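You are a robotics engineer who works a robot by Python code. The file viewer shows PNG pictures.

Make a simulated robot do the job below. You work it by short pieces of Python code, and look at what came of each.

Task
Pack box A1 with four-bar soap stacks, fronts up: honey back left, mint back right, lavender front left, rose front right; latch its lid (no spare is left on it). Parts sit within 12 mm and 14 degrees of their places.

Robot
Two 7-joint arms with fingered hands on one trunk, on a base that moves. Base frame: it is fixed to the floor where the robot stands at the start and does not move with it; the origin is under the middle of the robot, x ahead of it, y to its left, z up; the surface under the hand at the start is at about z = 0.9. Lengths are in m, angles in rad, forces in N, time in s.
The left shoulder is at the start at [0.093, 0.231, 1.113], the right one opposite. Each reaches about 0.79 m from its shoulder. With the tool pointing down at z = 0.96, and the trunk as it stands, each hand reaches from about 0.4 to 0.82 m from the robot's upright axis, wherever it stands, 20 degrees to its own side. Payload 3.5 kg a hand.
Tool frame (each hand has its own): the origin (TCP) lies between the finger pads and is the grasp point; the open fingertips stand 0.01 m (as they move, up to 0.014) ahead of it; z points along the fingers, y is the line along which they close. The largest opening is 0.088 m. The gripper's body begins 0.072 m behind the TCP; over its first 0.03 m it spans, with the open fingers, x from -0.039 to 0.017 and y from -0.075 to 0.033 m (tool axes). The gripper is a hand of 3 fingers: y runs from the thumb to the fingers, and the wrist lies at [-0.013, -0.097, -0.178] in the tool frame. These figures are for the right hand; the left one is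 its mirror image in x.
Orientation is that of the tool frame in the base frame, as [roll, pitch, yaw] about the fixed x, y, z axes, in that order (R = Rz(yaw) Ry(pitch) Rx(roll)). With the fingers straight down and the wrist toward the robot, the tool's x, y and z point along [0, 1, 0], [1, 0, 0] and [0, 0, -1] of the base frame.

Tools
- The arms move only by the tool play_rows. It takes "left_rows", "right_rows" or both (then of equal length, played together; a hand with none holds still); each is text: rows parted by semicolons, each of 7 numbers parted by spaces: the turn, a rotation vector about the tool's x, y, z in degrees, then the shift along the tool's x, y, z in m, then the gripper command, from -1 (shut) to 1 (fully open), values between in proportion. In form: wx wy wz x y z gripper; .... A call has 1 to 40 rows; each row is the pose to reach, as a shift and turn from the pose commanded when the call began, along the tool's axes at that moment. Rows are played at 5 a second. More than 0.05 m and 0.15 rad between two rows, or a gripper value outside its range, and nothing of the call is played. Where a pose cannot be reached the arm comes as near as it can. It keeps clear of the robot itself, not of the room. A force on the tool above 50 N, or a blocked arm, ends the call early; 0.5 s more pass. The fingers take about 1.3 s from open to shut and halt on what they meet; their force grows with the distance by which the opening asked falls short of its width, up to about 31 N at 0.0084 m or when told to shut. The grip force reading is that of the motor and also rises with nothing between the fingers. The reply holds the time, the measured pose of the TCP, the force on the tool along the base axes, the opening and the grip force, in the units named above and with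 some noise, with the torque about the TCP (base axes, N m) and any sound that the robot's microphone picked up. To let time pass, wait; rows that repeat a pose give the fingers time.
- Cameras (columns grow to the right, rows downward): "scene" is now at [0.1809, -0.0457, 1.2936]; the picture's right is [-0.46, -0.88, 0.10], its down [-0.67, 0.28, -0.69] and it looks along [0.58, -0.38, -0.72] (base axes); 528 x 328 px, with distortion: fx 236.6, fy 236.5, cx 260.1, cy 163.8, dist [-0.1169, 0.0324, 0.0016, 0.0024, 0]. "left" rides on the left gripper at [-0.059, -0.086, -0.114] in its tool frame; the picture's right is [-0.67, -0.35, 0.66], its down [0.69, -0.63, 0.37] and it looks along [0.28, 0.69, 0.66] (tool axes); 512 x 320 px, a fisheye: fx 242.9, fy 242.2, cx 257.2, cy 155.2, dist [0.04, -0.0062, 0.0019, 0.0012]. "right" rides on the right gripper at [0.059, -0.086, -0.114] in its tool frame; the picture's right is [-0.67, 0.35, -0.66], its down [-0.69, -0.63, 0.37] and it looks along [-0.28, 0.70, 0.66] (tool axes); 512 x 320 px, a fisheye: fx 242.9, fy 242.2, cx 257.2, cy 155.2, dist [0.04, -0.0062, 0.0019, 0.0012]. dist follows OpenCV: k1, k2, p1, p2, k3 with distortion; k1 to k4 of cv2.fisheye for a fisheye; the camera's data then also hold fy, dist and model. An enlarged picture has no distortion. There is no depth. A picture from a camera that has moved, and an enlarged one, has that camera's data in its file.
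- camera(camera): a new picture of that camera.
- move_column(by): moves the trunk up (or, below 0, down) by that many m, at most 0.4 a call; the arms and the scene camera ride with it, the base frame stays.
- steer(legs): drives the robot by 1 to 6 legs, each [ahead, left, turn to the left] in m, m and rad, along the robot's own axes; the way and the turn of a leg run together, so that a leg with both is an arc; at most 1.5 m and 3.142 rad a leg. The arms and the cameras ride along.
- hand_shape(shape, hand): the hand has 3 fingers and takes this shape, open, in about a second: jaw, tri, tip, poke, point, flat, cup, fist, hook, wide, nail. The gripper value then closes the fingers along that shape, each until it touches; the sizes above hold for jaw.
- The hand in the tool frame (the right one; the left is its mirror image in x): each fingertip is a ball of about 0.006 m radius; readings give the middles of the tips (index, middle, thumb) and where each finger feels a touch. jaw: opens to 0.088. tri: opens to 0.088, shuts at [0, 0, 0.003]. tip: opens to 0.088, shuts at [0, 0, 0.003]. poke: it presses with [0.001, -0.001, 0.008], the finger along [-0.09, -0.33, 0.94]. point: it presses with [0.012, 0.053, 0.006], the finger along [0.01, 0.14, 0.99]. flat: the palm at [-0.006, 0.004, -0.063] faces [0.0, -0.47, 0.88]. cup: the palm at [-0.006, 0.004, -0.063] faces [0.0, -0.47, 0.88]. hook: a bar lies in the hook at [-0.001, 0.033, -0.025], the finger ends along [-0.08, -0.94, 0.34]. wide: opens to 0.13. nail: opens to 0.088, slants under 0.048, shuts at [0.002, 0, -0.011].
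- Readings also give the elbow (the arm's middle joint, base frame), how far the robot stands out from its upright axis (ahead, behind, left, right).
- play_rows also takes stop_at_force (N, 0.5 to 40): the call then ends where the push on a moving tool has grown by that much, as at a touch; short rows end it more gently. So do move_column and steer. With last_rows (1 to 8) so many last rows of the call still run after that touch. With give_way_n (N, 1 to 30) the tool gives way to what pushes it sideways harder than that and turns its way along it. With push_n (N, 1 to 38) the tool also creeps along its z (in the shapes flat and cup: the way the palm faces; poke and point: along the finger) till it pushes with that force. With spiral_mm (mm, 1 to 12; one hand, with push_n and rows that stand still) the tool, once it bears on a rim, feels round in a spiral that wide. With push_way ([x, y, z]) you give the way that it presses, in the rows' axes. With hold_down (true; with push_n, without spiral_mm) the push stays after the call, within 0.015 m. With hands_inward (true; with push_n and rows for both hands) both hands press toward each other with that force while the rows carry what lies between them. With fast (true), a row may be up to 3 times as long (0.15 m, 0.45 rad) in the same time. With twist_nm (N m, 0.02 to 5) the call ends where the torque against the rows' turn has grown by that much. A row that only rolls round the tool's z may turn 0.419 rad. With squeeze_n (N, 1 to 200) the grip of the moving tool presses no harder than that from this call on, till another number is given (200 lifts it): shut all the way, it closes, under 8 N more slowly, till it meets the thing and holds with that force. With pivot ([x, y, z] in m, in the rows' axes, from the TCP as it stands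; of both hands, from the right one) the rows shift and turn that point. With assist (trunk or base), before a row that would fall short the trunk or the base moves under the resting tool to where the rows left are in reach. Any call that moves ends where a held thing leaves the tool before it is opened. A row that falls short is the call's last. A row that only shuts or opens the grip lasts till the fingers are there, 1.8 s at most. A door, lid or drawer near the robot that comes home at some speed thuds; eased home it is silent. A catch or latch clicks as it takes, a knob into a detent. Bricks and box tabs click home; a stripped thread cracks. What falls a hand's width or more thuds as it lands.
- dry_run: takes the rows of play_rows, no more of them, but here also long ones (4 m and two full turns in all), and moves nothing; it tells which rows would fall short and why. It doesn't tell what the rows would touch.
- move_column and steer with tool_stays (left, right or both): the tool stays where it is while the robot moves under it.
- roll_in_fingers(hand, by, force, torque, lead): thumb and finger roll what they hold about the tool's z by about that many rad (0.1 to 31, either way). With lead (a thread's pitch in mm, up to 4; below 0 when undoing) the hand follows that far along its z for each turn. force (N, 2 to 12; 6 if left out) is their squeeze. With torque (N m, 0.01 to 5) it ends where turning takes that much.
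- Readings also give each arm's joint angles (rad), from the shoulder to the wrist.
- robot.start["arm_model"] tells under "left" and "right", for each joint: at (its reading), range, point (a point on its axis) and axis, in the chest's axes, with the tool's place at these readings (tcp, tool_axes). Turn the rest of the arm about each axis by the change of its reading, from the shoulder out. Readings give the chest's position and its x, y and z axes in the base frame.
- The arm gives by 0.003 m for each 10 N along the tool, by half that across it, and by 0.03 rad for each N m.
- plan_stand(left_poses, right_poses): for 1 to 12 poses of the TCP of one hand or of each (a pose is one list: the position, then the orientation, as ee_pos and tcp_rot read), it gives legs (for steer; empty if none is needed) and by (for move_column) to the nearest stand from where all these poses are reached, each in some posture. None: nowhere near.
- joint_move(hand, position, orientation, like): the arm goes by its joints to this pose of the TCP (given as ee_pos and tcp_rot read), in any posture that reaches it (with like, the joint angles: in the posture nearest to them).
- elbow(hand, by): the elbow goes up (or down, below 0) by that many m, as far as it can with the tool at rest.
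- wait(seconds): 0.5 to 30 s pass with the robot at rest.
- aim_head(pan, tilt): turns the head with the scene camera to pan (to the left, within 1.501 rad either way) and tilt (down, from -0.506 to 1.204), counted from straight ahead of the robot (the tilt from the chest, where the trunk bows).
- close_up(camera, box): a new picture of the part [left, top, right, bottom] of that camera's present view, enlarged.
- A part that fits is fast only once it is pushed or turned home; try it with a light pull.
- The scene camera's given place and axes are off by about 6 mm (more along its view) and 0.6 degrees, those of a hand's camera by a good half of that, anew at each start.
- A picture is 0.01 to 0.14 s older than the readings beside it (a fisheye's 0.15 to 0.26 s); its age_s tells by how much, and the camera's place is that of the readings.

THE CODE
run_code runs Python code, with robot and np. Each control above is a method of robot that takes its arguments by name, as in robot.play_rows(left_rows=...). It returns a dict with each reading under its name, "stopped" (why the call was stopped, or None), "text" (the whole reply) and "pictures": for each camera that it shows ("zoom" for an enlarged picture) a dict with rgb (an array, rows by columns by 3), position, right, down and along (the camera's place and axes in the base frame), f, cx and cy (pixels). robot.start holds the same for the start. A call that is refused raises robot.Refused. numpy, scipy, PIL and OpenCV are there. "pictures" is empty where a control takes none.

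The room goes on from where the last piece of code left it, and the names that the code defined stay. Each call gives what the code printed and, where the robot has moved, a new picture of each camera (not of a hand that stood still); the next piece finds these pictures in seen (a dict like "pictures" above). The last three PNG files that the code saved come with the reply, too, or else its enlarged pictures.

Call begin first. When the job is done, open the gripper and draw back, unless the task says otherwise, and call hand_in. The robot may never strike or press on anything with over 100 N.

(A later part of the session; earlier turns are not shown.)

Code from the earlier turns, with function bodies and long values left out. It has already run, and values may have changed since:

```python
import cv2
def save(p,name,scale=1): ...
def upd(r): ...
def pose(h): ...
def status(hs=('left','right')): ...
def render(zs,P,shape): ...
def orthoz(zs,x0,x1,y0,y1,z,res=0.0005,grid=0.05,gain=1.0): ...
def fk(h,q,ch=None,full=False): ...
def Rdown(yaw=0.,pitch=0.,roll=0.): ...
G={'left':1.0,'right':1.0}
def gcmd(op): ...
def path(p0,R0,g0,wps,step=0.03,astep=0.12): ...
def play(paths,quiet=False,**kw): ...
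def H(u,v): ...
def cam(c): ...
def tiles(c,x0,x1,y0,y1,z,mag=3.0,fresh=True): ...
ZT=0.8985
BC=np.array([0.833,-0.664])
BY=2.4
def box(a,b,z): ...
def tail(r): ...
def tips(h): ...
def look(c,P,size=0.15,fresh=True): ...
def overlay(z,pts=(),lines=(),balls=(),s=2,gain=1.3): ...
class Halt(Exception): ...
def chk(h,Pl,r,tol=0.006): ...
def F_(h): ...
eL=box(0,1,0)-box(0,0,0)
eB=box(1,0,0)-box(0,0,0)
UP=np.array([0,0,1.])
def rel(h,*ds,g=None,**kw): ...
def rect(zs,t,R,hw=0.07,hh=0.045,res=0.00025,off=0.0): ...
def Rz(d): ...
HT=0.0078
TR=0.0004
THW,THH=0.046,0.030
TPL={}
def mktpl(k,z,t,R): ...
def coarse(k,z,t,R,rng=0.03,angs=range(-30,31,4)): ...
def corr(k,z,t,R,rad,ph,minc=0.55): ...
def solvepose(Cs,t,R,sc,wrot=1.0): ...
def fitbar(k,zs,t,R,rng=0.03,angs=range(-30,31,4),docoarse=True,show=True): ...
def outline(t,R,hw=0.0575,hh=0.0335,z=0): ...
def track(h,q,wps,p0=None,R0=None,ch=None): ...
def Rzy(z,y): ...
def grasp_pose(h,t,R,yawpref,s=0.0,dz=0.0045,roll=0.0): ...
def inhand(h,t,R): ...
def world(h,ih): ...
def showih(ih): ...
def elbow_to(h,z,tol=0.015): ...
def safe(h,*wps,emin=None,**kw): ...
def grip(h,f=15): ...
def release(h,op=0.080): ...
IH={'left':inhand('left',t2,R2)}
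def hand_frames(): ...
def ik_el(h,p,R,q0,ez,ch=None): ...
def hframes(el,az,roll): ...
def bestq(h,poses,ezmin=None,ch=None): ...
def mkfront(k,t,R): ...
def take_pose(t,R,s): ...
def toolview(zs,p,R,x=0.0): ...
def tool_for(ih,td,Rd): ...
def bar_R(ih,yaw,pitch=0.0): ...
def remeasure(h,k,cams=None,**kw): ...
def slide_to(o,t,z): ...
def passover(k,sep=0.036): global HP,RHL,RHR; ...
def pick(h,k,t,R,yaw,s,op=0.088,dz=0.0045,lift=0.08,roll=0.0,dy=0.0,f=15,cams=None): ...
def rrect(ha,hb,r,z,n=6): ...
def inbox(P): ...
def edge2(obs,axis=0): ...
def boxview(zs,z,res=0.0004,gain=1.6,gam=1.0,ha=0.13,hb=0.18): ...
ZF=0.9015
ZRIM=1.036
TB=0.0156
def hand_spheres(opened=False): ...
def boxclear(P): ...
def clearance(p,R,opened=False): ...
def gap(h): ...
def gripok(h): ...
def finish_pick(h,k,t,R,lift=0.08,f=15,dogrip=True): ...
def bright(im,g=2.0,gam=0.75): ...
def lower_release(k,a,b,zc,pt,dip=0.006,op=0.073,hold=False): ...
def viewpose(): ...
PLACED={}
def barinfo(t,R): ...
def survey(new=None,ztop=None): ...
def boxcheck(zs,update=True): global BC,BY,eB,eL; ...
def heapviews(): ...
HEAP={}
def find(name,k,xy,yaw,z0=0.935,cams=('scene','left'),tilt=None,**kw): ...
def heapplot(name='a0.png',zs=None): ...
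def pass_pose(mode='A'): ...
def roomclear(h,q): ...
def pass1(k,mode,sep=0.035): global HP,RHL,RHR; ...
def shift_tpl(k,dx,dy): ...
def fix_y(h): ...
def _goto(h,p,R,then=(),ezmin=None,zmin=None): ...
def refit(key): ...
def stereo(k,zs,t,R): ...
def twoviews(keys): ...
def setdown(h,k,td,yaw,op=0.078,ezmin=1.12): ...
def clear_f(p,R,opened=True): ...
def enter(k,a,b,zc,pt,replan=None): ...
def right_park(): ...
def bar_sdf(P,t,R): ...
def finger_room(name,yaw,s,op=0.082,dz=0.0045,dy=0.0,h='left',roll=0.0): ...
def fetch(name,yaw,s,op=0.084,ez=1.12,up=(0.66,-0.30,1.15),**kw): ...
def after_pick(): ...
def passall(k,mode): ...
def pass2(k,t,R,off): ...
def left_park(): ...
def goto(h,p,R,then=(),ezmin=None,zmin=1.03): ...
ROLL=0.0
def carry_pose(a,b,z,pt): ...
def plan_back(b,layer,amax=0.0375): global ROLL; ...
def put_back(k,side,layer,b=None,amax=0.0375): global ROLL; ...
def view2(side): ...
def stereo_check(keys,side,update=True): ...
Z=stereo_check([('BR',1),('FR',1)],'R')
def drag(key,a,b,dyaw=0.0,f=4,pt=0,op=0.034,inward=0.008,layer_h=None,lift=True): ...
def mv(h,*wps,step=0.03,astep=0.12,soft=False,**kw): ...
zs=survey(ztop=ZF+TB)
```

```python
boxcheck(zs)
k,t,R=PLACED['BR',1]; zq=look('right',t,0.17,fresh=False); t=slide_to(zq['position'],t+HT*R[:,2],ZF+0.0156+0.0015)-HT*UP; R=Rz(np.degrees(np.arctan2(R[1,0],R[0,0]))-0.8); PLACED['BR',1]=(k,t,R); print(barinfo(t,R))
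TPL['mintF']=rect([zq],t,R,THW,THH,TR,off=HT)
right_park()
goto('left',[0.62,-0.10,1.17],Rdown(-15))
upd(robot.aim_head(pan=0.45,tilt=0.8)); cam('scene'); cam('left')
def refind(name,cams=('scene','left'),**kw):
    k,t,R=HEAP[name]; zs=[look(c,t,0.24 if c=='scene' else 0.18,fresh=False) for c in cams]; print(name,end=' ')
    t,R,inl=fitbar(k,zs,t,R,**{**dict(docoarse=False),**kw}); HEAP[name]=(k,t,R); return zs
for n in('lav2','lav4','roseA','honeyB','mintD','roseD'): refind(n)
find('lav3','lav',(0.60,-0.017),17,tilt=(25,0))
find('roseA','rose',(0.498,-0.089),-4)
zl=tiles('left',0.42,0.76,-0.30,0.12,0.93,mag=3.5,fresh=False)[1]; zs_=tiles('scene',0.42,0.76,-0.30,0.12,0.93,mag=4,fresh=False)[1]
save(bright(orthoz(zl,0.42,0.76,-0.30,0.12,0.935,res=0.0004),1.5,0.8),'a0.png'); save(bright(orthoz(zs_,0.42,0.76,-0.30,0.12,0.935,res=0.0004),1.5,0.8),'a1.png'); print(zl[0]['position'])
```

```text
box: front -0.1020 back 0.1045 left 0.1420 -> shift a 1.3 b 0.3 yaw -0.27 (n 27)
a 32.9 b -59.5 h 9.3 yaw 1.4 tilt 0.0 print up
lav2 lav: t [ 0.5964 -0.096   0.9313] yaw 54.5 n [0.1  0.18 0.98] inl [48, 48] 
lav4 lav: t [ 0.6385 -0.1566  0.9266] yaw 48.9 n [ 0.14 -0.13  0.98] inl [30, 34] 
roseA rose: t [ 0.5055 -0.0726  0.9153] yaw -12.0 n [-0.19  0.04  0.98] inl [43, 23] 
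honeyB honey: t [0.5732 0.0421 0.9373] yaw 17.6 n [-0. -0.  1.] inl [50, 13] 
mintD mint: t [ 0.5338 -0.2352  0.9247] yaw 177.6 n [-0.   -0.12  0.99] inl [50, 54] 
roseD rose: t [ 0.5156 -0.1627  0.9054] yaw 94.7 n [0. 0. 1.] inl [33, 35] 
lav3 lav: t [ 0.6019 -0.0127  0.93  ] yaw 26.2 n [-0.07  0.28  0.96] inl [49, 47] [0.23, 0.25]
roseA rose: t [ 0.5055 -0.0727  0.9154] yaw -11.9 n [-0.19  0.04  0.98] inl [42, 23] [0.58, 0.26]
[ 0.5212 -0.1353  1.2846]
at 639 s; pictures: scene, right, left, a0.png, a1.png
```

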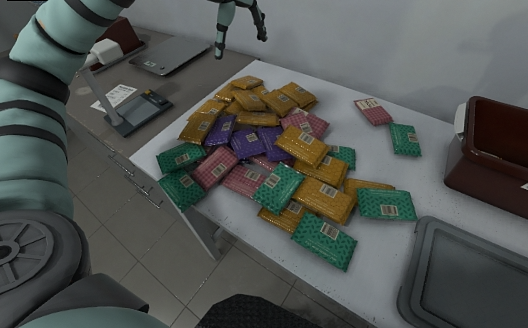

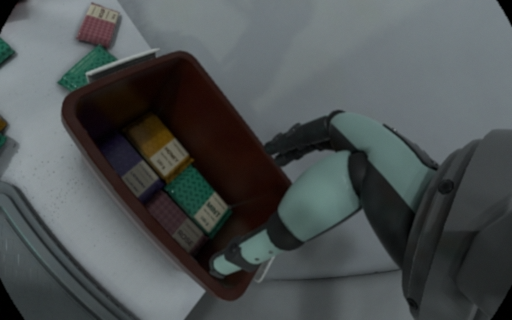

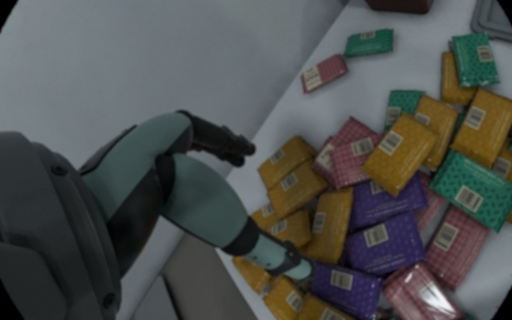

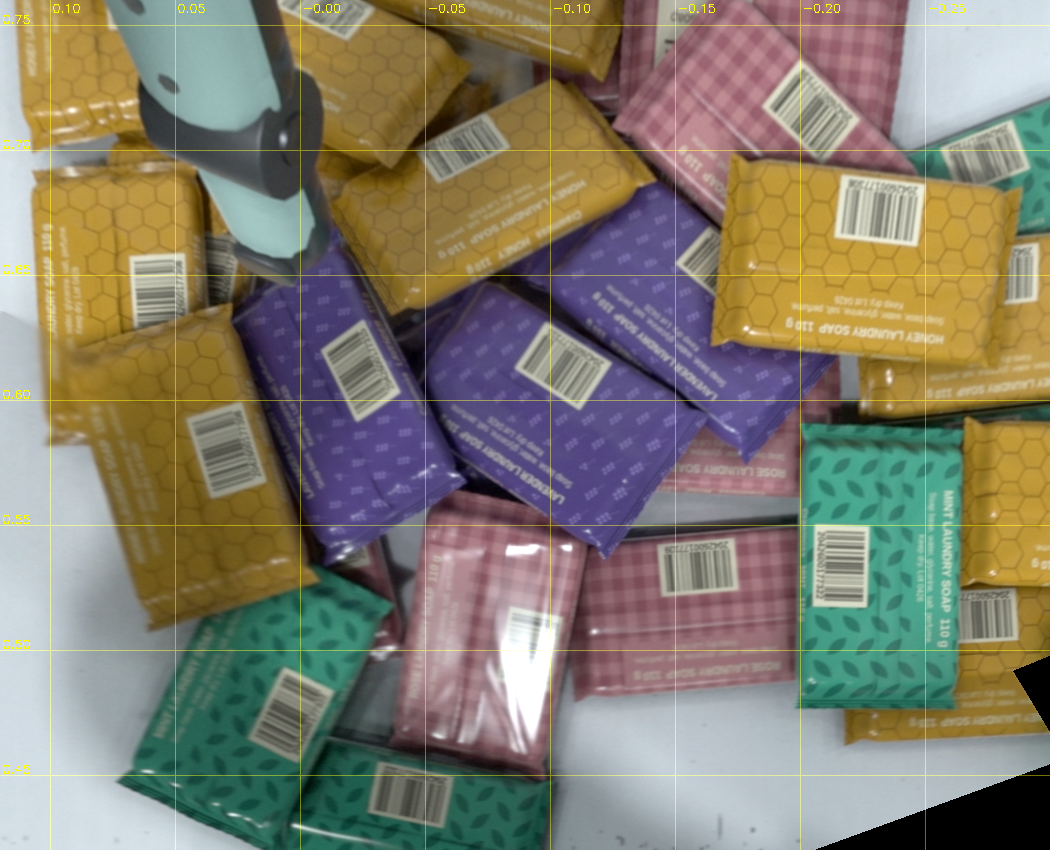

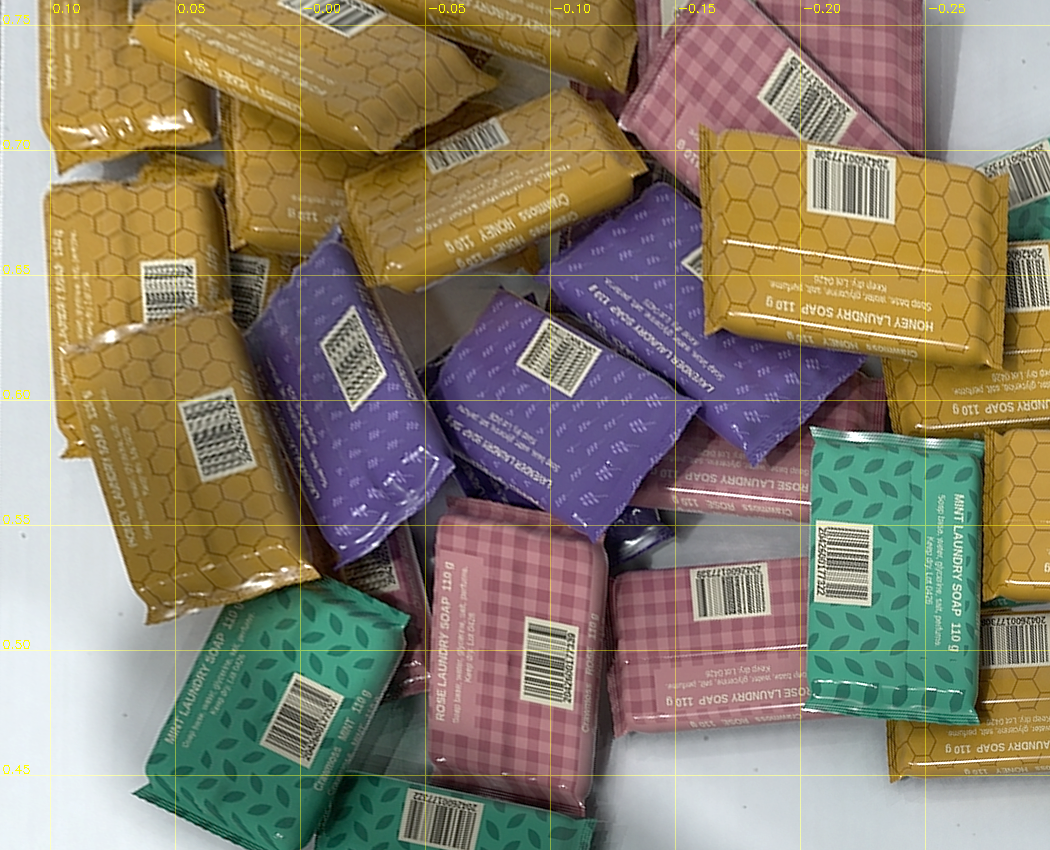

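```python
def bar_sdf(P,t,R):
    L=(P-t)@R; a=np.abs(L); q=a-np.array([0.049,0.0335,0.0078])+0.004
    body=np.linalg.norm(q.clip(0),axis=1)+np.minimum(q.max(1),0)-0.004
    q2=a-np.array([0.0578,0.034,0.002]); fin=np.linalg.norm(q2.clip(0),axis=1)+np.minimum(q2.max(1),0)
    return np.minimum(body,fin)
for name,yaw in(('roseA',-100),('lav2',-35),('lav3',-64),('honeyA',0),('honeyB',-72),('mintD',-90)):
    for s in(-0.028,-0.019,-0.01,0.01,0.019,0.028):
        r_=finger_room(name,yaw,s,op=0.078); print(name,s,{k:tuple(float(x) for x in v) for k,v in r_[1].items()},r_[3])
```

```text
roseA -0.028 {'roseD': (77.3, -0.9), 'mintE': (-1.9, 83.1)} [0.912 0.91  0.913]
roseA -0.019 {'roseD': (74.9, -2.7), 'mintE': (-3.4, 81.0)} [0.913 0.912 0.915]
roseA -0.01 {'roseD': (72.5, -2.5), 'mintE': (-5.5, 79.8)} [0.915 0.914 0.917]
roseA 0.01 {'roseD': (67.5, -1.7), 'mintE': (-3.6, 79.6)} [0.919 0.918 0.92 ]
roseA 0.019 {'roseD': (65.3, -0.0), 'mintE': (4.9, 79.9)} [0.921 0.92  0.922]
roseA 0.028 {'lav2': (40.2, 4.9), 'roseD': (63.2, 1.7), 'lav3': (1.8, 61.6)} [0.922 0.921 0.924]
lav2 -0.028 {'lav4': (73.7, -8.3), 'roseA': (-0.5, 62.6)} [0.938 0.94  0.938]
lav2 -0.019 {'lav4': (74.4, -10.3), 'roseA': (-2.4, 64.1)} [0.936 0.939 0.936]
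lav2 -0.01 {'lav4': (75.2, -12.4), 'roseA': (-2.5, 66.7)} [0.934 0.937 0.934]
lav2 0.01 {'lav4': (77.0, -12.1), 'roseA': (-5.3, 73.9), 'lav3': (-4.9, 63.2)} [0.93  0.933 0.93 ]
lav2 0.019 {'lav4': (77.9, -11.6), 'roseA': (-3.0, 77.2), 'honeyC': (51.4, 0.7), 'lav3': (-9.8, 59.2)} [0.928 0.931 0.928]
lav2 0.028 {'lav4': (78.9, -10.2), 'roseA': (1.9, 80.6), 'honeyC': (45.7, -7.2), 'lav3': (-10.9, 55.2)} [0.926 0.929 0.926]
lav3 -0.028 {'lav2': (56.1, 5.5), 'honeyB': (-11.3, 65.5), 'mintE': (5.3, 76.2)} [0.92  0.946 0.945]
lav3 -0.019 {'honeyB': (-10.7, 64.2)} [0.92  0.946 0.945]
lav3 -0.01 {'honeyB': (-10.1, 62.8), 'honeyC': (80.6, 4.4)} [0.919 0.945 0.944]
lav3 0.01 {'honeyB': (-8.7, 59.7), 'honeyC': (77.7, -8.1)} [0.918 0.944 0.943]
lav3 0.019 {'honeyB': (-8.1, 58.3), 'honeyC': (76.6, -8.3)} [0.917 0.943 0.942]
lav3 0.028 {'honeyB': (-7.5, 57.0), 'honeyC': (75.5, -7.6)} [0.917 0.943 0.942]
honeyA -0.028 {} [0.934 0.948 0.95 ]
honeyA -0.019 {} [0.935 0.949 0.951]
honeyA -0.01 {} [0.936 0.95  0.952]
honeyA 0.01 {} [0.939 0.952 0.954]
honeyA 0.019 {'lav4': (4.6, 42.2)} [0.94  0.953 0.955]
honeyA 0.028 {'lav4': (0.8, 38.4)} [0.941 0.954 0.956]
honeyB -0.028 {'lav3': (71.5, -2.1)} [0.939 0.939 0.939]
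honeyB -0.019 {'lav3': (70.2, -1.9)} [0.939 0.939 0.939]
honeyB -0.01 {'lav3': (69.0, -1.8)} [0.939 0.939 0.939]
honeyB 0.01 {'lav3': (66.3, -1.3)} [0.939 0.939 0.939]
honeyB 0.019 {'lav3': (65.1, -1.1)} [0.939 0.939 0.939]
honeyB 0.028 {'lav3': (63.9, -1.0)} [0.939 0.939 0.939]
mintD -0.028 {} [0.932 0.921 0.921]
mintD -0.019 {} [0.932 0.921 0.921]
mintD -0.01 {} [0.932 0.921 0.921]
mintD 0.01 {} [0.931 0.921 0.921]
mintD 0.019 {} [0.931 0.921 0.921]
mintD 0.028 {} [0.931 0.921 0.921]
at 639 s; pictures: none, as the robot has not moved
```

```python
refind('honeyA')
mode=fetch('honeyA',-3,-0.019); print(mode)
passall('honey',mode); left_park()
tw,Rw=setdown('right','honeyF',np.array([0.735,-0.418,ZT+0.008]),10,op=0.075,ezmin=1.10)
rel('right',0.03*UP,0.05*UP); goto('right',[0.70,-0.70,1.16],Rdown(10))
STAGE=[('honeyF',tw,Rw)]
goto('left',[0.70,-0.16,1.15],Rdown(-15))
upd(robot.aim_head(pan=0.35,tilt=0.72)); cam('scene'); cam('left')
for n in('roseB','lav4','lav2'): refind(n,docoarse=True,rng=0.012,angs=range(-8,9,4))
find('roseC','roseF',(0.744,-0.19),86)
zl=tiles('left',0.52,0.86,-0.36,0.06,0.93,mag=3.5,fresh=False)[1]; zs_=tiles('scene',0.52,0.86,-0.36,0.06,0.93,mag=4,fresh=False)[1]
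save(bright(orthoz(zl,0.52,0.86,-0.36,0.06,0.935,res=0.0004),1.5,0.8),'a0.png'); save(bright(orthoz(zs_,0.52,0.86,-0.36,0.06,0.935,res=0.0004),1.5,0.8),'a1.png')
```

```text
honeyA honey: t [ 0.6503 -0.2249  0.944 ] yaw 86.6 n [-0.18 -0.09  0.98] inl [37, 53] 
honey: t [ 0.6517 -0.225   0.9442] yaw 86.8 n [-0.19 -0.09  0.98] inl [3, 21] 
  at grasp, off (tool mm) [-0.1  2.3  1.5] [-0.9 -0.2 -0.5]  
  grip 0.0698 14.9 [[-0.0047, 0.0381, 0.0033], [0.0085, 0.0369, 0.0031], [-0.0009, -0.0401, 0.0022]] [-0.4  0.1 -0.2]
   inliers [4, 2]   in hand: t(mm) [19.2  2.5  3.1] u [ 1.    -0.003  0.   ] v [-0.003 -1.     0.001] n [ 0.    -0.001 -1.   ]
A
  front/back inliers [54] [8] differ mm [ 0.2 -1.8  2.7] [2.4 0.6 0.3]
   in hand: t(mm) [20.6 -1.2  0.2] u [0.998 0.005 0.067] v [ 0.004 -1.     0.001] n [ 0.067 -0.    -0.998]
  grip 0.0646 14.6 [[0.0051, 0.0386, 0.0036], [-0.0097, 0.0405, 0.0019], [-0.001, -0.0362, 0.0027]] [-2.  -0.3  0.2]
   inliers [37]   in hand: t(mm) [15.8  3.8  1.8] u [-1.     0.003 -0.027] v [ 0.003  1.    -0.011] n [ 0.027 -0.011 -1.   ]
  (via raised pose)
Traceback (most recent call last):
  File "code80", line 10, in setdown
    goto(h,p+0.14*UP,R,then=[(p,R)],ezmin=ezmin); safe(h,(p+0.015*UP,R))
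    ~~~~^^^^^^^^^^^^^^^^^^^^^^^^^^^^^^^^^^^^^^^^
  File "code87", line 8, in goto
    print('  (via raised pose)'); goto0(h,pm,Rm,(),1.12,zmin); return goto0(h,p,R,then,ezmin,zmin)
                                                                      ~~~~~^^^^^^^^^^^^^^^^^^^^^^^
  File "code70", line 5, in goto
    try: return _goto(h,p,R,then,ezmin,zmin)
                ~~~~~^^^^^^^^^^^^^^^^^^^^^^^
  File "code76", line 6, in _goto
    if min(cl)<min(0.02,cl[0]-0.004,cl[-1]-0.004) or cl[-1]<0.012: raise Halt(f'path {h}: clearances {np.round(cl,3)}')
                                                                   ^^^^^^^^^^^^^^^^^^^^^^^^^^^^^^^^^^^^^^^^^^^^^^^^^^^^
Halt: path right: clearances [ 0.091  0.083  0.076  0.068  0.06   0.052  0.044  0.035  0.027  0.019  0.01   0.002 -0.005 -0.008]
at 677 s; pictures: scene, right, left, 961_zoom.png, 963_zoom.png, 972_zoom.png
```

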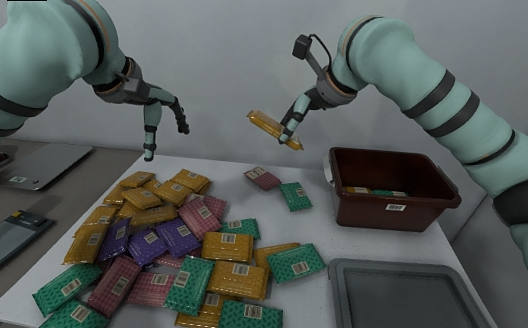

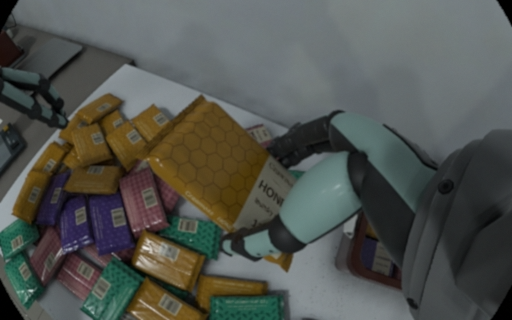

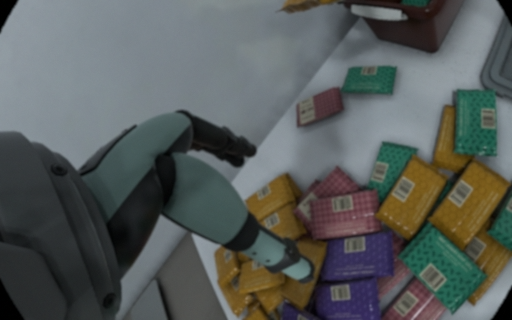

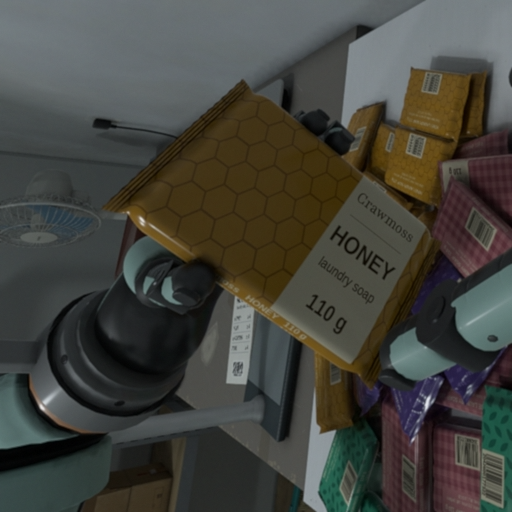

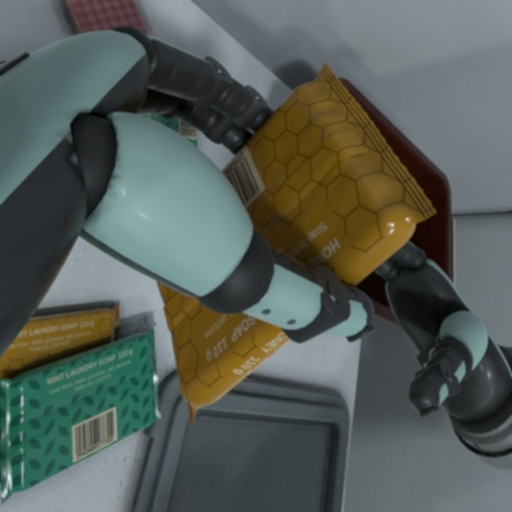

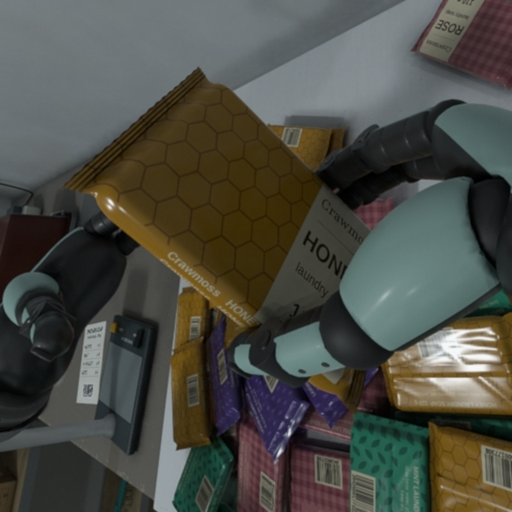

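```python
def roomclear(h,q):
    p,R,pts,_=fk(h,q,None,True); n,c,r=hand_spheres(True); c=c*([1,1,1] if h=='right' else [-1,1,1])
    C=[p+c@R.T]; Rr_=[r]
    if G[h]<0: C.append(p+outline(*IH[h])@R.T); Rr_.append(np.full(5,0.006))
    for s in np.linspace(0,1,7): C.append([pts[3]+(pts[5]-pts[3])*s]); Rr_.append([0.058-0.008*s])
    C=np.vstack(C); Rr_=np.concatenate(Rr_); m=9
    for lo,hi in[((0.722,-0.815),(0.95,-0.517,1.038)),((0.77,-0.84),(0.90,-0.492,1.045)),((0.40,-0.83),(1.0,0.18,0.92)),((0.40,-0.48),(0.92,0.16,0.965)),((0.40,0.18),(1.0,1.0,1.15))]:
        d=np.c_[np.maximum(np.maximum(lo[0]-C[:,0],C[:,0]-hi[0]),0),np.maximum(np.maximum(lo[1]-C[:,1],C[:,1]-hi[1]),0),np.maximum(C[:,2]-hi[2],0)]
        if hi[2]==1.15: d[:,1]=np.maximum(0.26-C[:,1],0)
        m=min(m,(np.linalg.norm(d,axis=1)-Rr_).min())
    return min(m,(C[:,1]-Rr_+1.10).min(),(1.02-C[:,0]-Rr_).min())
tw,Rw=setdown('right','honeyF',np.array([0.735,-0.410,ZT+0.008]),10,op=0.075,ezmin=1.10)
rel('right',0.03*UP,0.05*UP); goto('right',[0.70,-0.70,1.16],Rdown(10))
STAGE=[('honeyF',tw,Rw)]
goto('left',[0.70,-0.16,1.15],Rdown(-15))
upd(robot.aim_head(pan=0.35,tilt=0.72)); cam('scene'); cam('left')
for n in('roseB','lav4','lav2'): refind(n,docoarse=True,rng=0.012,angs=range(-8,9,4))
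find('roseC','roseF',(0.744,-0.19),86)
def closeview(x0,x1,y0,y1,z=0.935):
    zl=tiles('left',x0,x1,y0,y1,z,mag=3.5,fresh=False)[1]; zs_=tiles('scene',x0,x1,y0,y1,z,mag=4,fresh=False)[1]
    save(np.hstack([bright(orthoz(q,x0,x1,y0,y1,z,res=0.0005),1.5,0.8) for q in(zl,zs_)]),'a0.png')
closeview(0.52,0.86,-0.36,0.06)
```

```text
down [-0.0007 -0.0003  0.0036] True
roseB rose: t [ 0.701  -0.1913  0.9295] yaw 50.5 n [-0.22 -0.03  0.98] inl [54, 29] [0.76, 0.45]
lav4 lav: t [ 0.6387 -0.1568  0.9271] yaw 49.2 n [ 0.14 -0.13  0.98] inl [51, 51] [0.77, 0.73]
lav2 lav: t [ 0.597  -0.0957  0.9313] yaw 54.5 n [0.1  0.18 0.98] inl [48, 41] [0.62, 0.47]
roseC roseF: t [ 0.7568 -0.1879  0.9311] yaw 95.8 n [ 0.29 -0.11  0.95] inl [6, 2] [0.26, 0.24]
at 690 s; pictures: scene, right, left, a0.png
```

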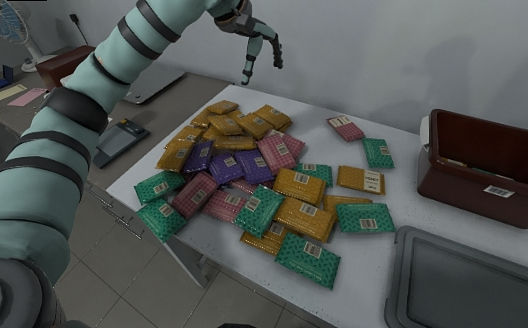

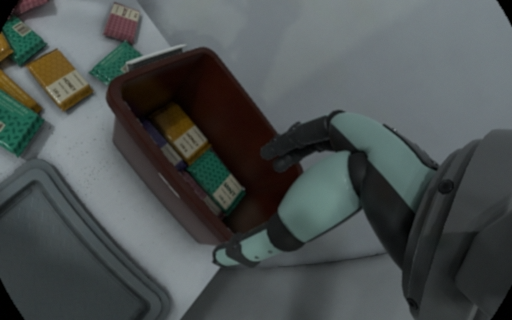

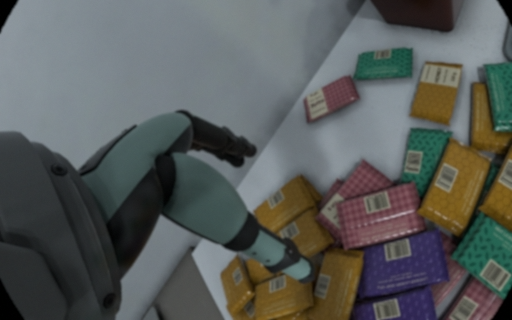

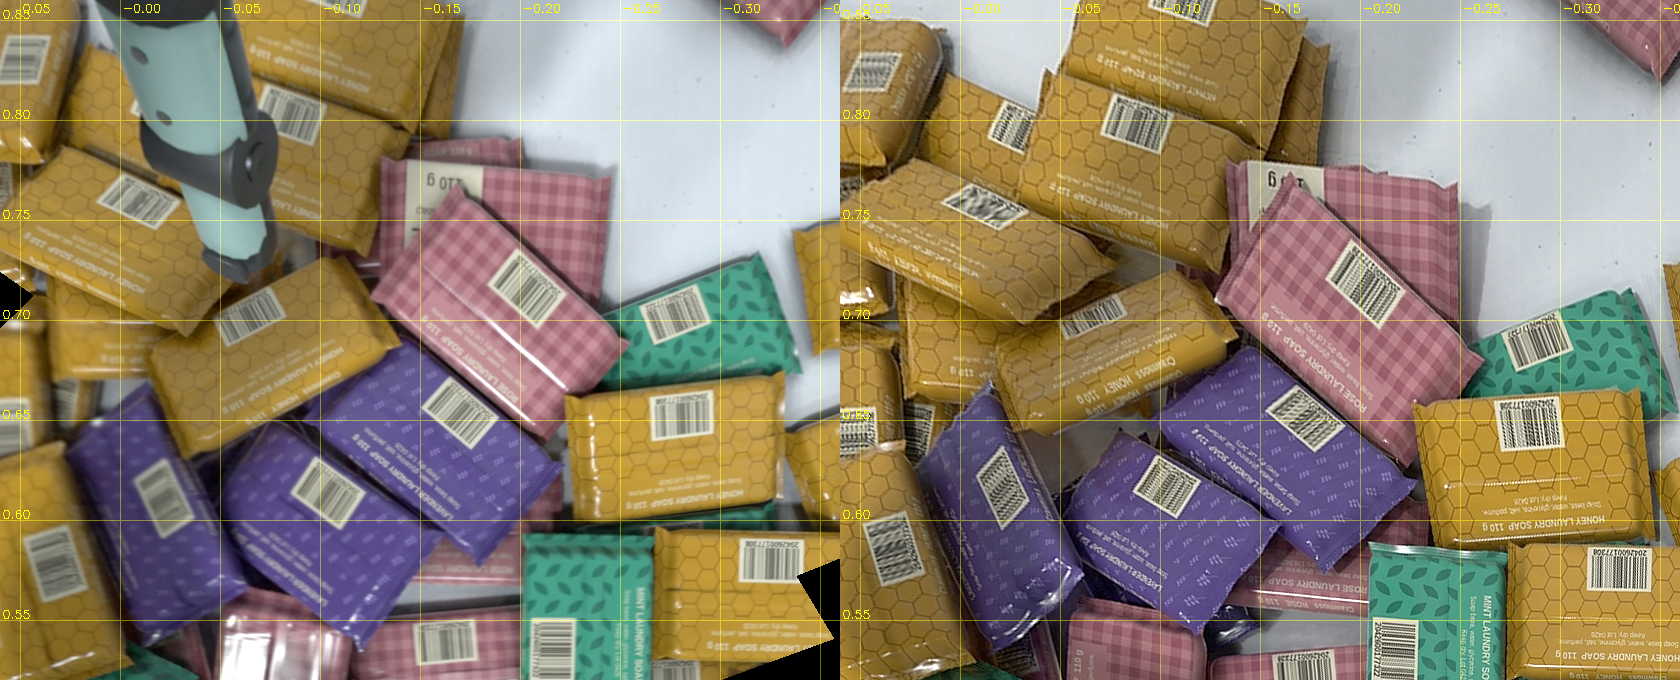

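```python
HEAP.pop('roseC')
k,t,R=HEAP['roseA']; pg,Rg=grasp_pose('left',t,R,-100,0.021); print(bestq('left',[(pg+0.15*UP,Rg),(pg,Rg)],1.12))
upd(robot.aim_head(pan=0.6,tilt=0.9))
mode=fetch('roseA',-100,0.021,op=0.080,dz=0.0052); print(mode)
save(bright(look('scene',[0.52,-0.07,0.92],0.42)['rgb'],1.4,0.85),'a0.png',2)
```

```text
(0.06202209071437714, array([ 0.8884,  1.4911, -0.4653,  1.8539,  2.8003, -1.7858, -0.8074]), array([0.2597, 0.1127, 1.18  ]))
rose: t [ 0.5057 -0.0745  0.9149] yaw -11.9 n [-0.19  0.04  0.98] inl [31, 50] 
  at grasp, off (tool mm) [ 0.3 -2.3  0.8] [-1.  -0.1  0.3]  
  grip 0.064 15.0 [[-0.0048, 0.0384, 0.0028], [0.009, 0.0387, 0.0033], [0.0003, -0.0379, 0.0035]] [0.8 0.3 3.4]
   inliers [43, 21]   in hand: t(mm) [-22.3   1.5   7.2] u [ 0.998 -0.005 -0.059] v [-0.006 -1.    -0.004] n [-0.059  0.004 -0.998]
A
at 702 s; pictures: scene, left, a0.png
```

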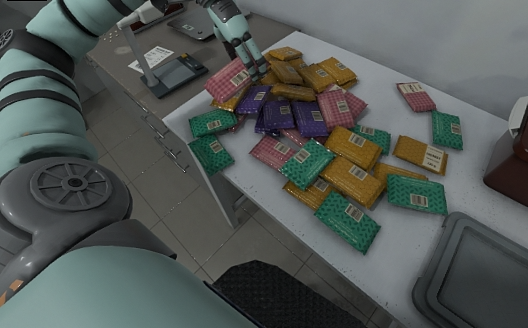

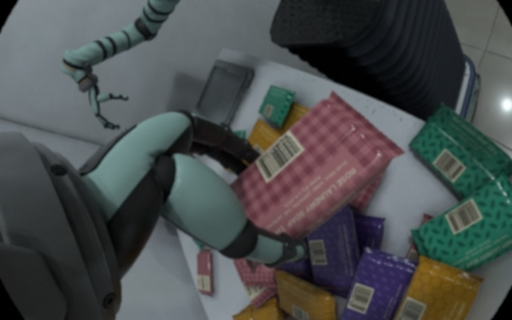

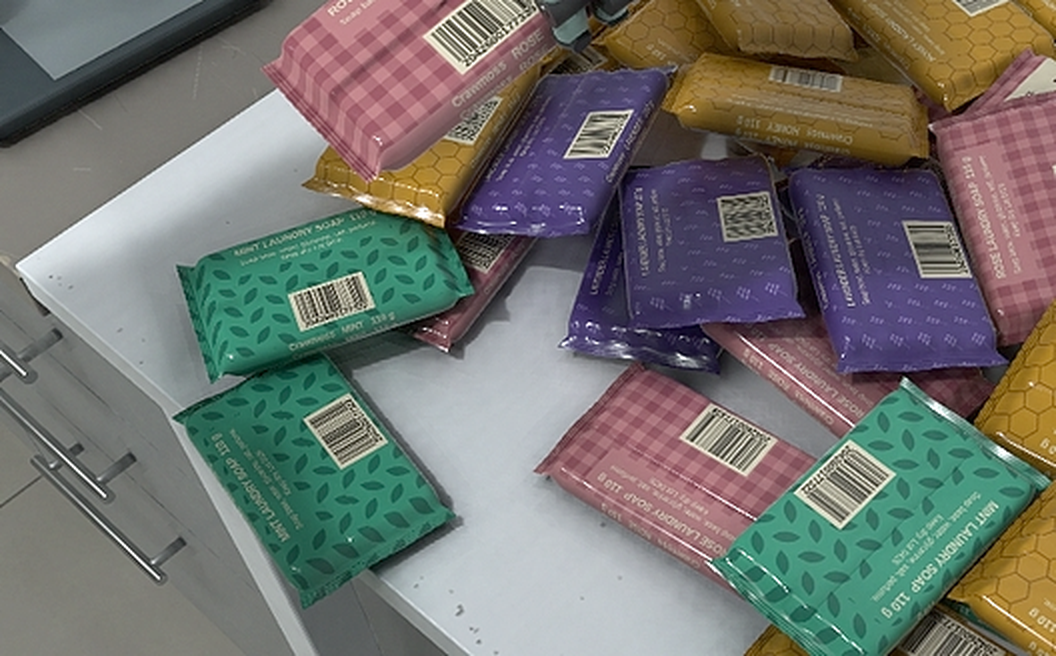

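```python
def put_front(k,side,layer,b=None,a=-0.0345,pt=30):
    global ROLL
    ROLL=0; b=b or (0.058 if side=='L' else -0.058); zc=ZF+(layer-1)*TB+0.025*np.sin(np.radians(pt))/0.5*0.7+0.0075
    a,zc,pt=enter(k,a,b,zc,pt)
    tw,Rw=lower_release(k,a,b,zc,pt)
    zs=survey((('F'+side,layer),k,box(a-0.004,b,ZF+(layer-0.5)*TB),Rw)); boxcheck(zs)
mv('left',([0.58,-0.15,1.15],Rdown(-70)))
passall('rose',mode); left_park(); upd(robot.aim_head(pan=-0.3,tilt=0.6))
put_front('roseF','R',2)
```

```text
front/back inliers [42] [43] differ mm [5.4 0.4 3.9] [-0.4  1.9 -0.1]
   in hand: t(mm) [-25.8   0.8   5.3] u [ 0.992 -0.011 -0.126] v [-0.013 -1.    -0.016] n [-0.126  0.017 -0.992]
  grip 0.0609 15.4 [[0.0056, 0.0392, 0.0034], [-0.0101, 0.0387, 0.0032], [0.0001, -0.036, 0.0019]] [0.2 0.6 0.5]
   inliers [26]   in hand: t(mm) [-10.9   1.5  -0.4] u [-1.     0.002 -0.021] v [0.002 1.    0.014] n [ 0.021  0.014 -1.   ]
   inliers [26, 9]   in hand: t(mm) [-12.4   1.2   0.5] u [-1.     0.006  0.018] v [0.006 1.    0.01 ] n [-0.018  0.01  -1.   ]
  min clear {'thumb': 8, 'fing': 46, 'palm': 53, 'cam': 50, 'wrist': 74, 'flange': 43}
  down: bar at [-0.035  -0.0588  0.0001] stopped [-1.3  0.7 -0.7] {'thumb': 2, 'fing': 51, 'palm': 52, 'cam': 50, 'wrist': 74, 'flange': 43} 
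   ('FR', 2) a -39.7 b -54.4 h 24.1 yaw 2.4 tilt 2.0 print up [49]
   box: front -0.1019 back 0.1076 left 0.1428 -> shift a 2.9 b 0.7 yaw 0.12 (n 28)
at 737 s; pictures: scene, right, left, a0.png
```

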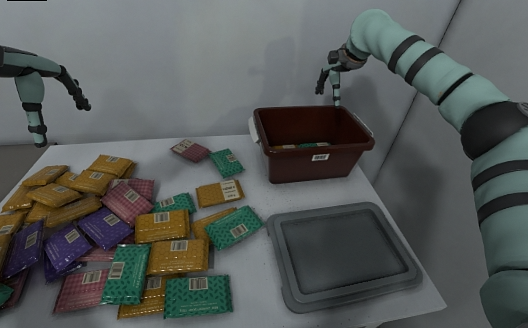

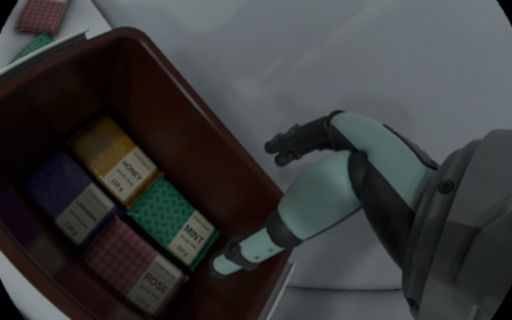

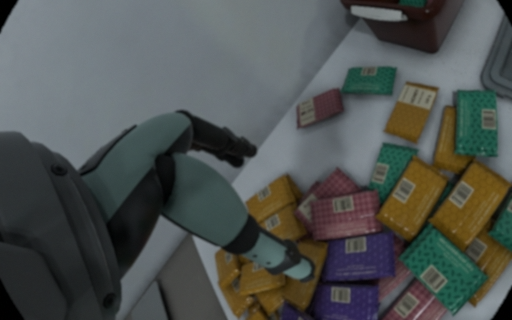

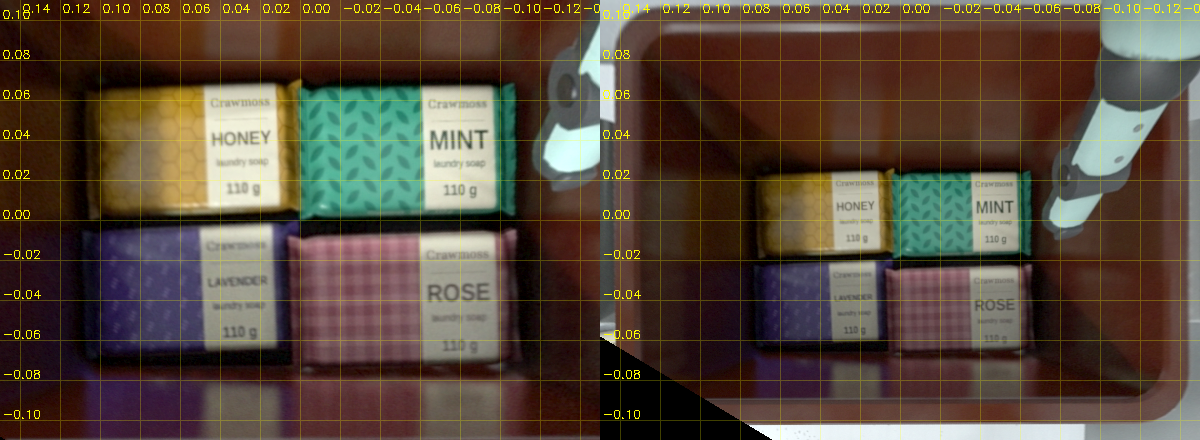

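```python
def boxmeas(zs):
    res=0.0004; a=np.arange(0.125,-0.125,-res); b=np.arange(0.16,-0.16,-res); A,B=np.meshgrid(a,b,indexing='ij')
    im=render(zs,box(0,0,ZRIM)+A.reshape(-1,1)*eB+B.reshape(-1,1)*eL,A.shape).astype(np.float32)
    g=cv2.GaussianBlur(im[...,1]+im[...,2],(0,0),1.5); ok=cv2.erode((im.sum(2)>0).astype(np.uint8),np.ones((11,11)))
    ga=np.gradient(g,axis=0)*ok; gb=np.gradient(g,axis=1)*ok
    def scan(gr,coord,lo,hi,sg):
        m=(coord>lo)&(coord<hi); v=sg*gr[m]; i=v.argmax(); return coord[m][i] if v[i]>4 else np.nan
    bs=np.arange(-0.09,0.091,0.006); fr=np.array([scan(ga[:,abs(b-x).argmin()],a,-0.114,-0.096,1) for x in bs]); bk=np.array([scan(ga[:,abs(b-x).argmin()],a,0.096,0.114,-1) for x in bs])
    lf=np.nanmedian([scan(gb[abs(a-x).argmin()],b,0.134,0.152,-1) for x in(0.062,0.066,0.07,0.074,0.078)])
    m=np.isfinite(fr); kf=np.polyfit(bs[m],fr[m],1); m2=m&(abs(np.polyval(kf,bs)-fr)<0.001); kf=np.polyfit(bs[m2],fr[m2],1)
    bkm=np.nanmedian(bk-kf[0]*bs); da=(kf[1]+bkm)/2 if np.isfinite(bkm) else kf[1]+0.1035
    return np.array([da,(lf-0.1420+0.07*kf[0]) if np.isfinite(lf) else 0,-np.degrees(kf[0])])
def setbox(c,y):
    global BC,BY,eB,eL
    BC=np.array(c[:2]); BY=y; eL=box(0,1,0)-box(0,0,0); eB=box(1,0,0)-box(0,0,0)
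REL={}
def survey(new=None,ztop=None,also=()):
    p,R=pose('right')
    if p[2]<1.06: mv('right',(box(inbox(p)[0]*0.5,inbox(p)[1]*0.8,1.085),Rdown(BY,8)))
    mv('right',viewpose()+(1.0,)); upd(robot.wait(seconds=0.5))
    b_,zs=tiles('right',0.70,0.97,-0.84,-0.49,1.0,mag=2.2)
    d=boxmeas(zs); old=(BC.copy(),BY); print('   box shift mm/deg',(d*[1000,1000,1]).round(1))
    if abs(d[:2]).max()>0.009: raise Halt('box moved')
    setbox(box(d[0],d[1],0),BY+d[2])
    if new:
        key,k,t,Rw=new; PLACED[key]=(k,t,Rz(np.degrees(np.arctan2(Rw[1,0],Rw[0,0])))); also=[key]+list(also); ztop=ZF+key[1]*TB
    for key in also:
        k,t,R=PLACED[key]; z=look('right',t,0.17,fresh=False); t,R,inl=fitbar(k,[z],t,R,rng=0.018,angs=range(-15,16,3),show=False)
        tn=slide_to(z['position'],t+HT*R[:,2],ZF+key[1]*TB)-HT*UP; x=inbox(tn)
        print('  ',key,barinfo(t,R),inl,f'| at nominal height a {x[0]*1000:.1f} b {x[1]*1000:.1f}'); PLACED[key]=(k,tn,R); REL[key]=(round(x[0]*1000,1),round(x[1]*1000,1))
    save(boxview(zs,ztop,gain=2.2,gam=0.75,ha=0.10,hb=0.14,res=0.0004),'a0.png')
    setbox(old[0]*0.5+BC*0.5,old[1]*0.5+BY*0.5)
    return zs
def put_front(k,side,layer,b=None,a=-0.0335,pt=30):
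    global ROLL
    ROLL=0; b=b or (0.058 if side=='L' else -0.058); zc=ZF+(layer-1)*TB+0.025*np.sin(np.radians(pt))/0.5*0.7+0.0075
    a,zc,pt=enter(k,a,b,zc,pt)
    tw,Rw=lower_release(k,a,b,zc,pt)
    survey((('F'+side,layer),k,box(a-0.004,b,ZF+(layer-0.5)*TB),Rw))
def put_back(k,side,layer,b=None,amax=0.0365):
    global ROLL
    b=b or (0.058 if side=='L' else -0.058); ROLL=0
    a,zc,pt=enter(k,0.03,b,ZF+layer*TB+0.01,0,replan=lambda:plan_back(b,layer,amax))
    tw,Rw=lower_release(k,a,b,zc,pt,dip=0.0); ROLL=0
    survey((('B'+side,layer),k,box(a+0.002,b,ZF+(layer-0.5)*TB),Rw),also=[('F'+side,layer)])
survey(ztop=ZF+2*TB,also=[('FR',2),('FL',1),('BL',1),('BR',1)])
right_park()
goto('left',[0.63,-0.10,1.14],Rdown(-25))
upd(robot.aim_head(pan=0.45,tilt=0.8)); cam('scene'); cam('left')
for n in('lav2','lav4','lav3'): refind(n,docoarse=True,rng=0.015,angs=range(-12,13,4))
closeview(0.48,0.76,-0.26,0.10)
for s in(-0.028,-0.019,-0.01,0.01,0.019):
    r_=finger_room('lav2',-35,s,op=0.078); print(s,{k:tuple(float(x) for x in v) for k,v in r_[1].items()},r_[3])
```

```text
box shift mm/deg [-2.2 -1.9 -0.1]
   ('FR', 2) a -42.0 b -53.2 h 21.9 yaw 2.3 tilt 2.1 print up [49] | at nominal height a -41.9 b -52.6
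   ('FL', 1) a -35.9 b 58.1 h 6.2 yaw 2.6 tilt 2.6 print up [44] | at nominal height a -36.0 b 58.2
   ('BL', 1) a 39.4 b 56.5 h 7.7 yaw 2.2 tilt 1.3 print up [37] | at nominal height a 39.6 b 56.5
   ('BR', 1) a 38.3 b -56.9 h 10.4 yaw 1.7 tilt 1.0 print up [51] | at nominal height a 39.1 b -57.6
lav2 lav: t [ 0.5996 -0.0928  0.931 ] yaw 44.7 n [0.09 0.16 0.98] inl [37, 52] [0.67, 0.65]
lav4 lav: t [ 0.6401 -0.1589  0.9273] yaw 49.1 n [ 0.15 -0.13  0.98] inl [45, 52] [0.82, 0.81]
lav3 lav: t [ 0.6043 -0.0081  0.9287] yaw 21.2 n [-0.08  0.27  0.96] inl [52, 50] [0.67, 0.57]
-0.028 {'lav4': (80.7, -7.7)} [0.935 0.941 0.938]
-0.019 {'lav4': (80.0, -8.9)} [0.933 0.939 0.937]
-0.01 {'lav4': (79.3, -9.8), 'lav3': (0.8, 78.6)} [0.932 0.938 0.935]
0.01 {'lav4': (77.9, -12.0), 'lav3': (-8.8, 70.7)} [0.928 0.934 0.931]
0.019 {'lav4': (77.3, -11.5), 'honeyC': (40.4, 3.2), 'lav3': (-9.9, 67.2)} [0.927 0.932 0.93 ]
at 742 s; pictures: scene, right, left, a0.png
```

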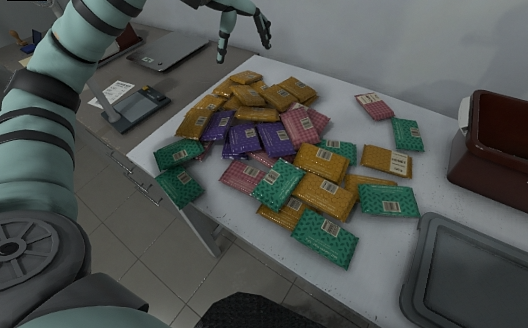

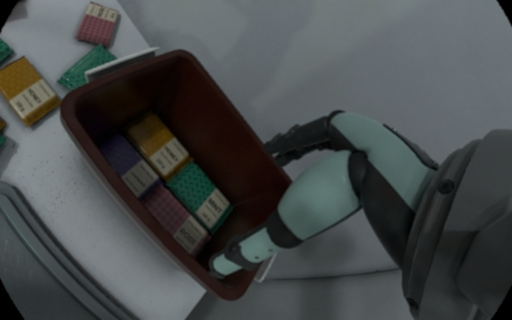

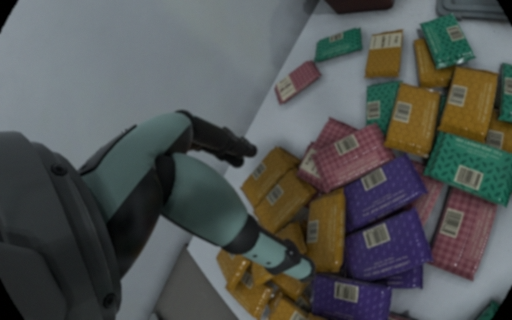

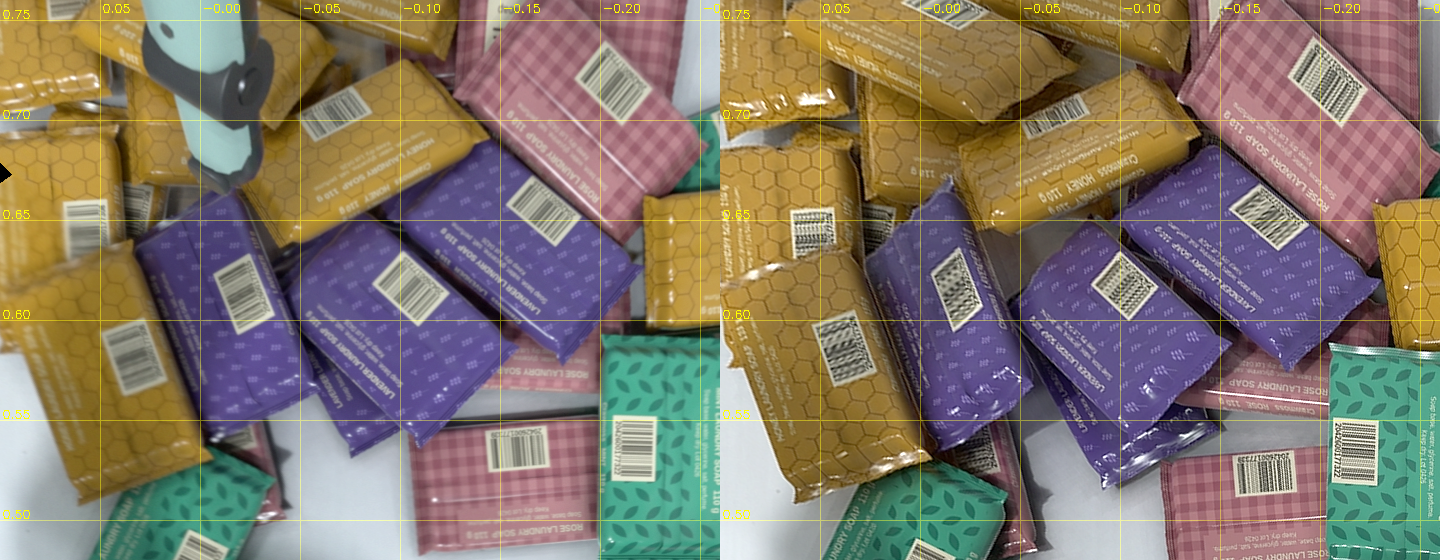

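```python
print(finger_room('lav2',-45,-0.023,op=0.078,dy=-0.0062))
k,t,R=HEAP['lav2']; pg,Rg=grasp_pose('left',t,R,-45,-0.023); n=-Rg[:,2]; pg=pg-0.0062*Rg[:,1]
goto('left',pg+0.13*UP,Rg,then=[(pg,Rg)],ezmin=1.12)
safe('left',(pg+0.05*n,Rg,gcmd(0.078))); mv('left',(pg+0.024*n,Rg),step=0.012)
t,R,inl=fitbar(k,[look('scene',t,0.22),look('left',t,0.16)],t,R,docoarse=False)
pg,Rg=grasp_pose('left',t,R,-45,-0.023); pg=pg-0.0062*Rg[:,1]
r=mv('left',(pg+0.02*n,Rg),(pg,Rg),step=0.003,stop_at_force=5,soft=True,quiet=True); print(((pose('left')[0]-pg)@Rg*1000).round(1),F_('left'),r['stopped'],[l for l in r['text'].split('\n') if 'left_touch' in l])
save(overlay(look('scene',t,0.22),lines=[outline(t,R)],balls=tips('left')),'a0.png')
```

```text
('thumb/fingers mm', {'lav4': (np.float64(86.5), np.float64(-2.9))}, 'tip z', array([0.934, 0.939, 0.937]))
lav: t [ 0.5989 -0.0932  0.9313] yaw 44.8 n [0.09 0.16 0.98] inl [43, 22] 
[-0.5  0.3 -0.2] [-0.4796  1.3491 -0.3   ] None ['left_touch: [-, [0.0122, 0.0494, 0.0037], -]']
at 748 s; pictures: scene, left, a0.png
```

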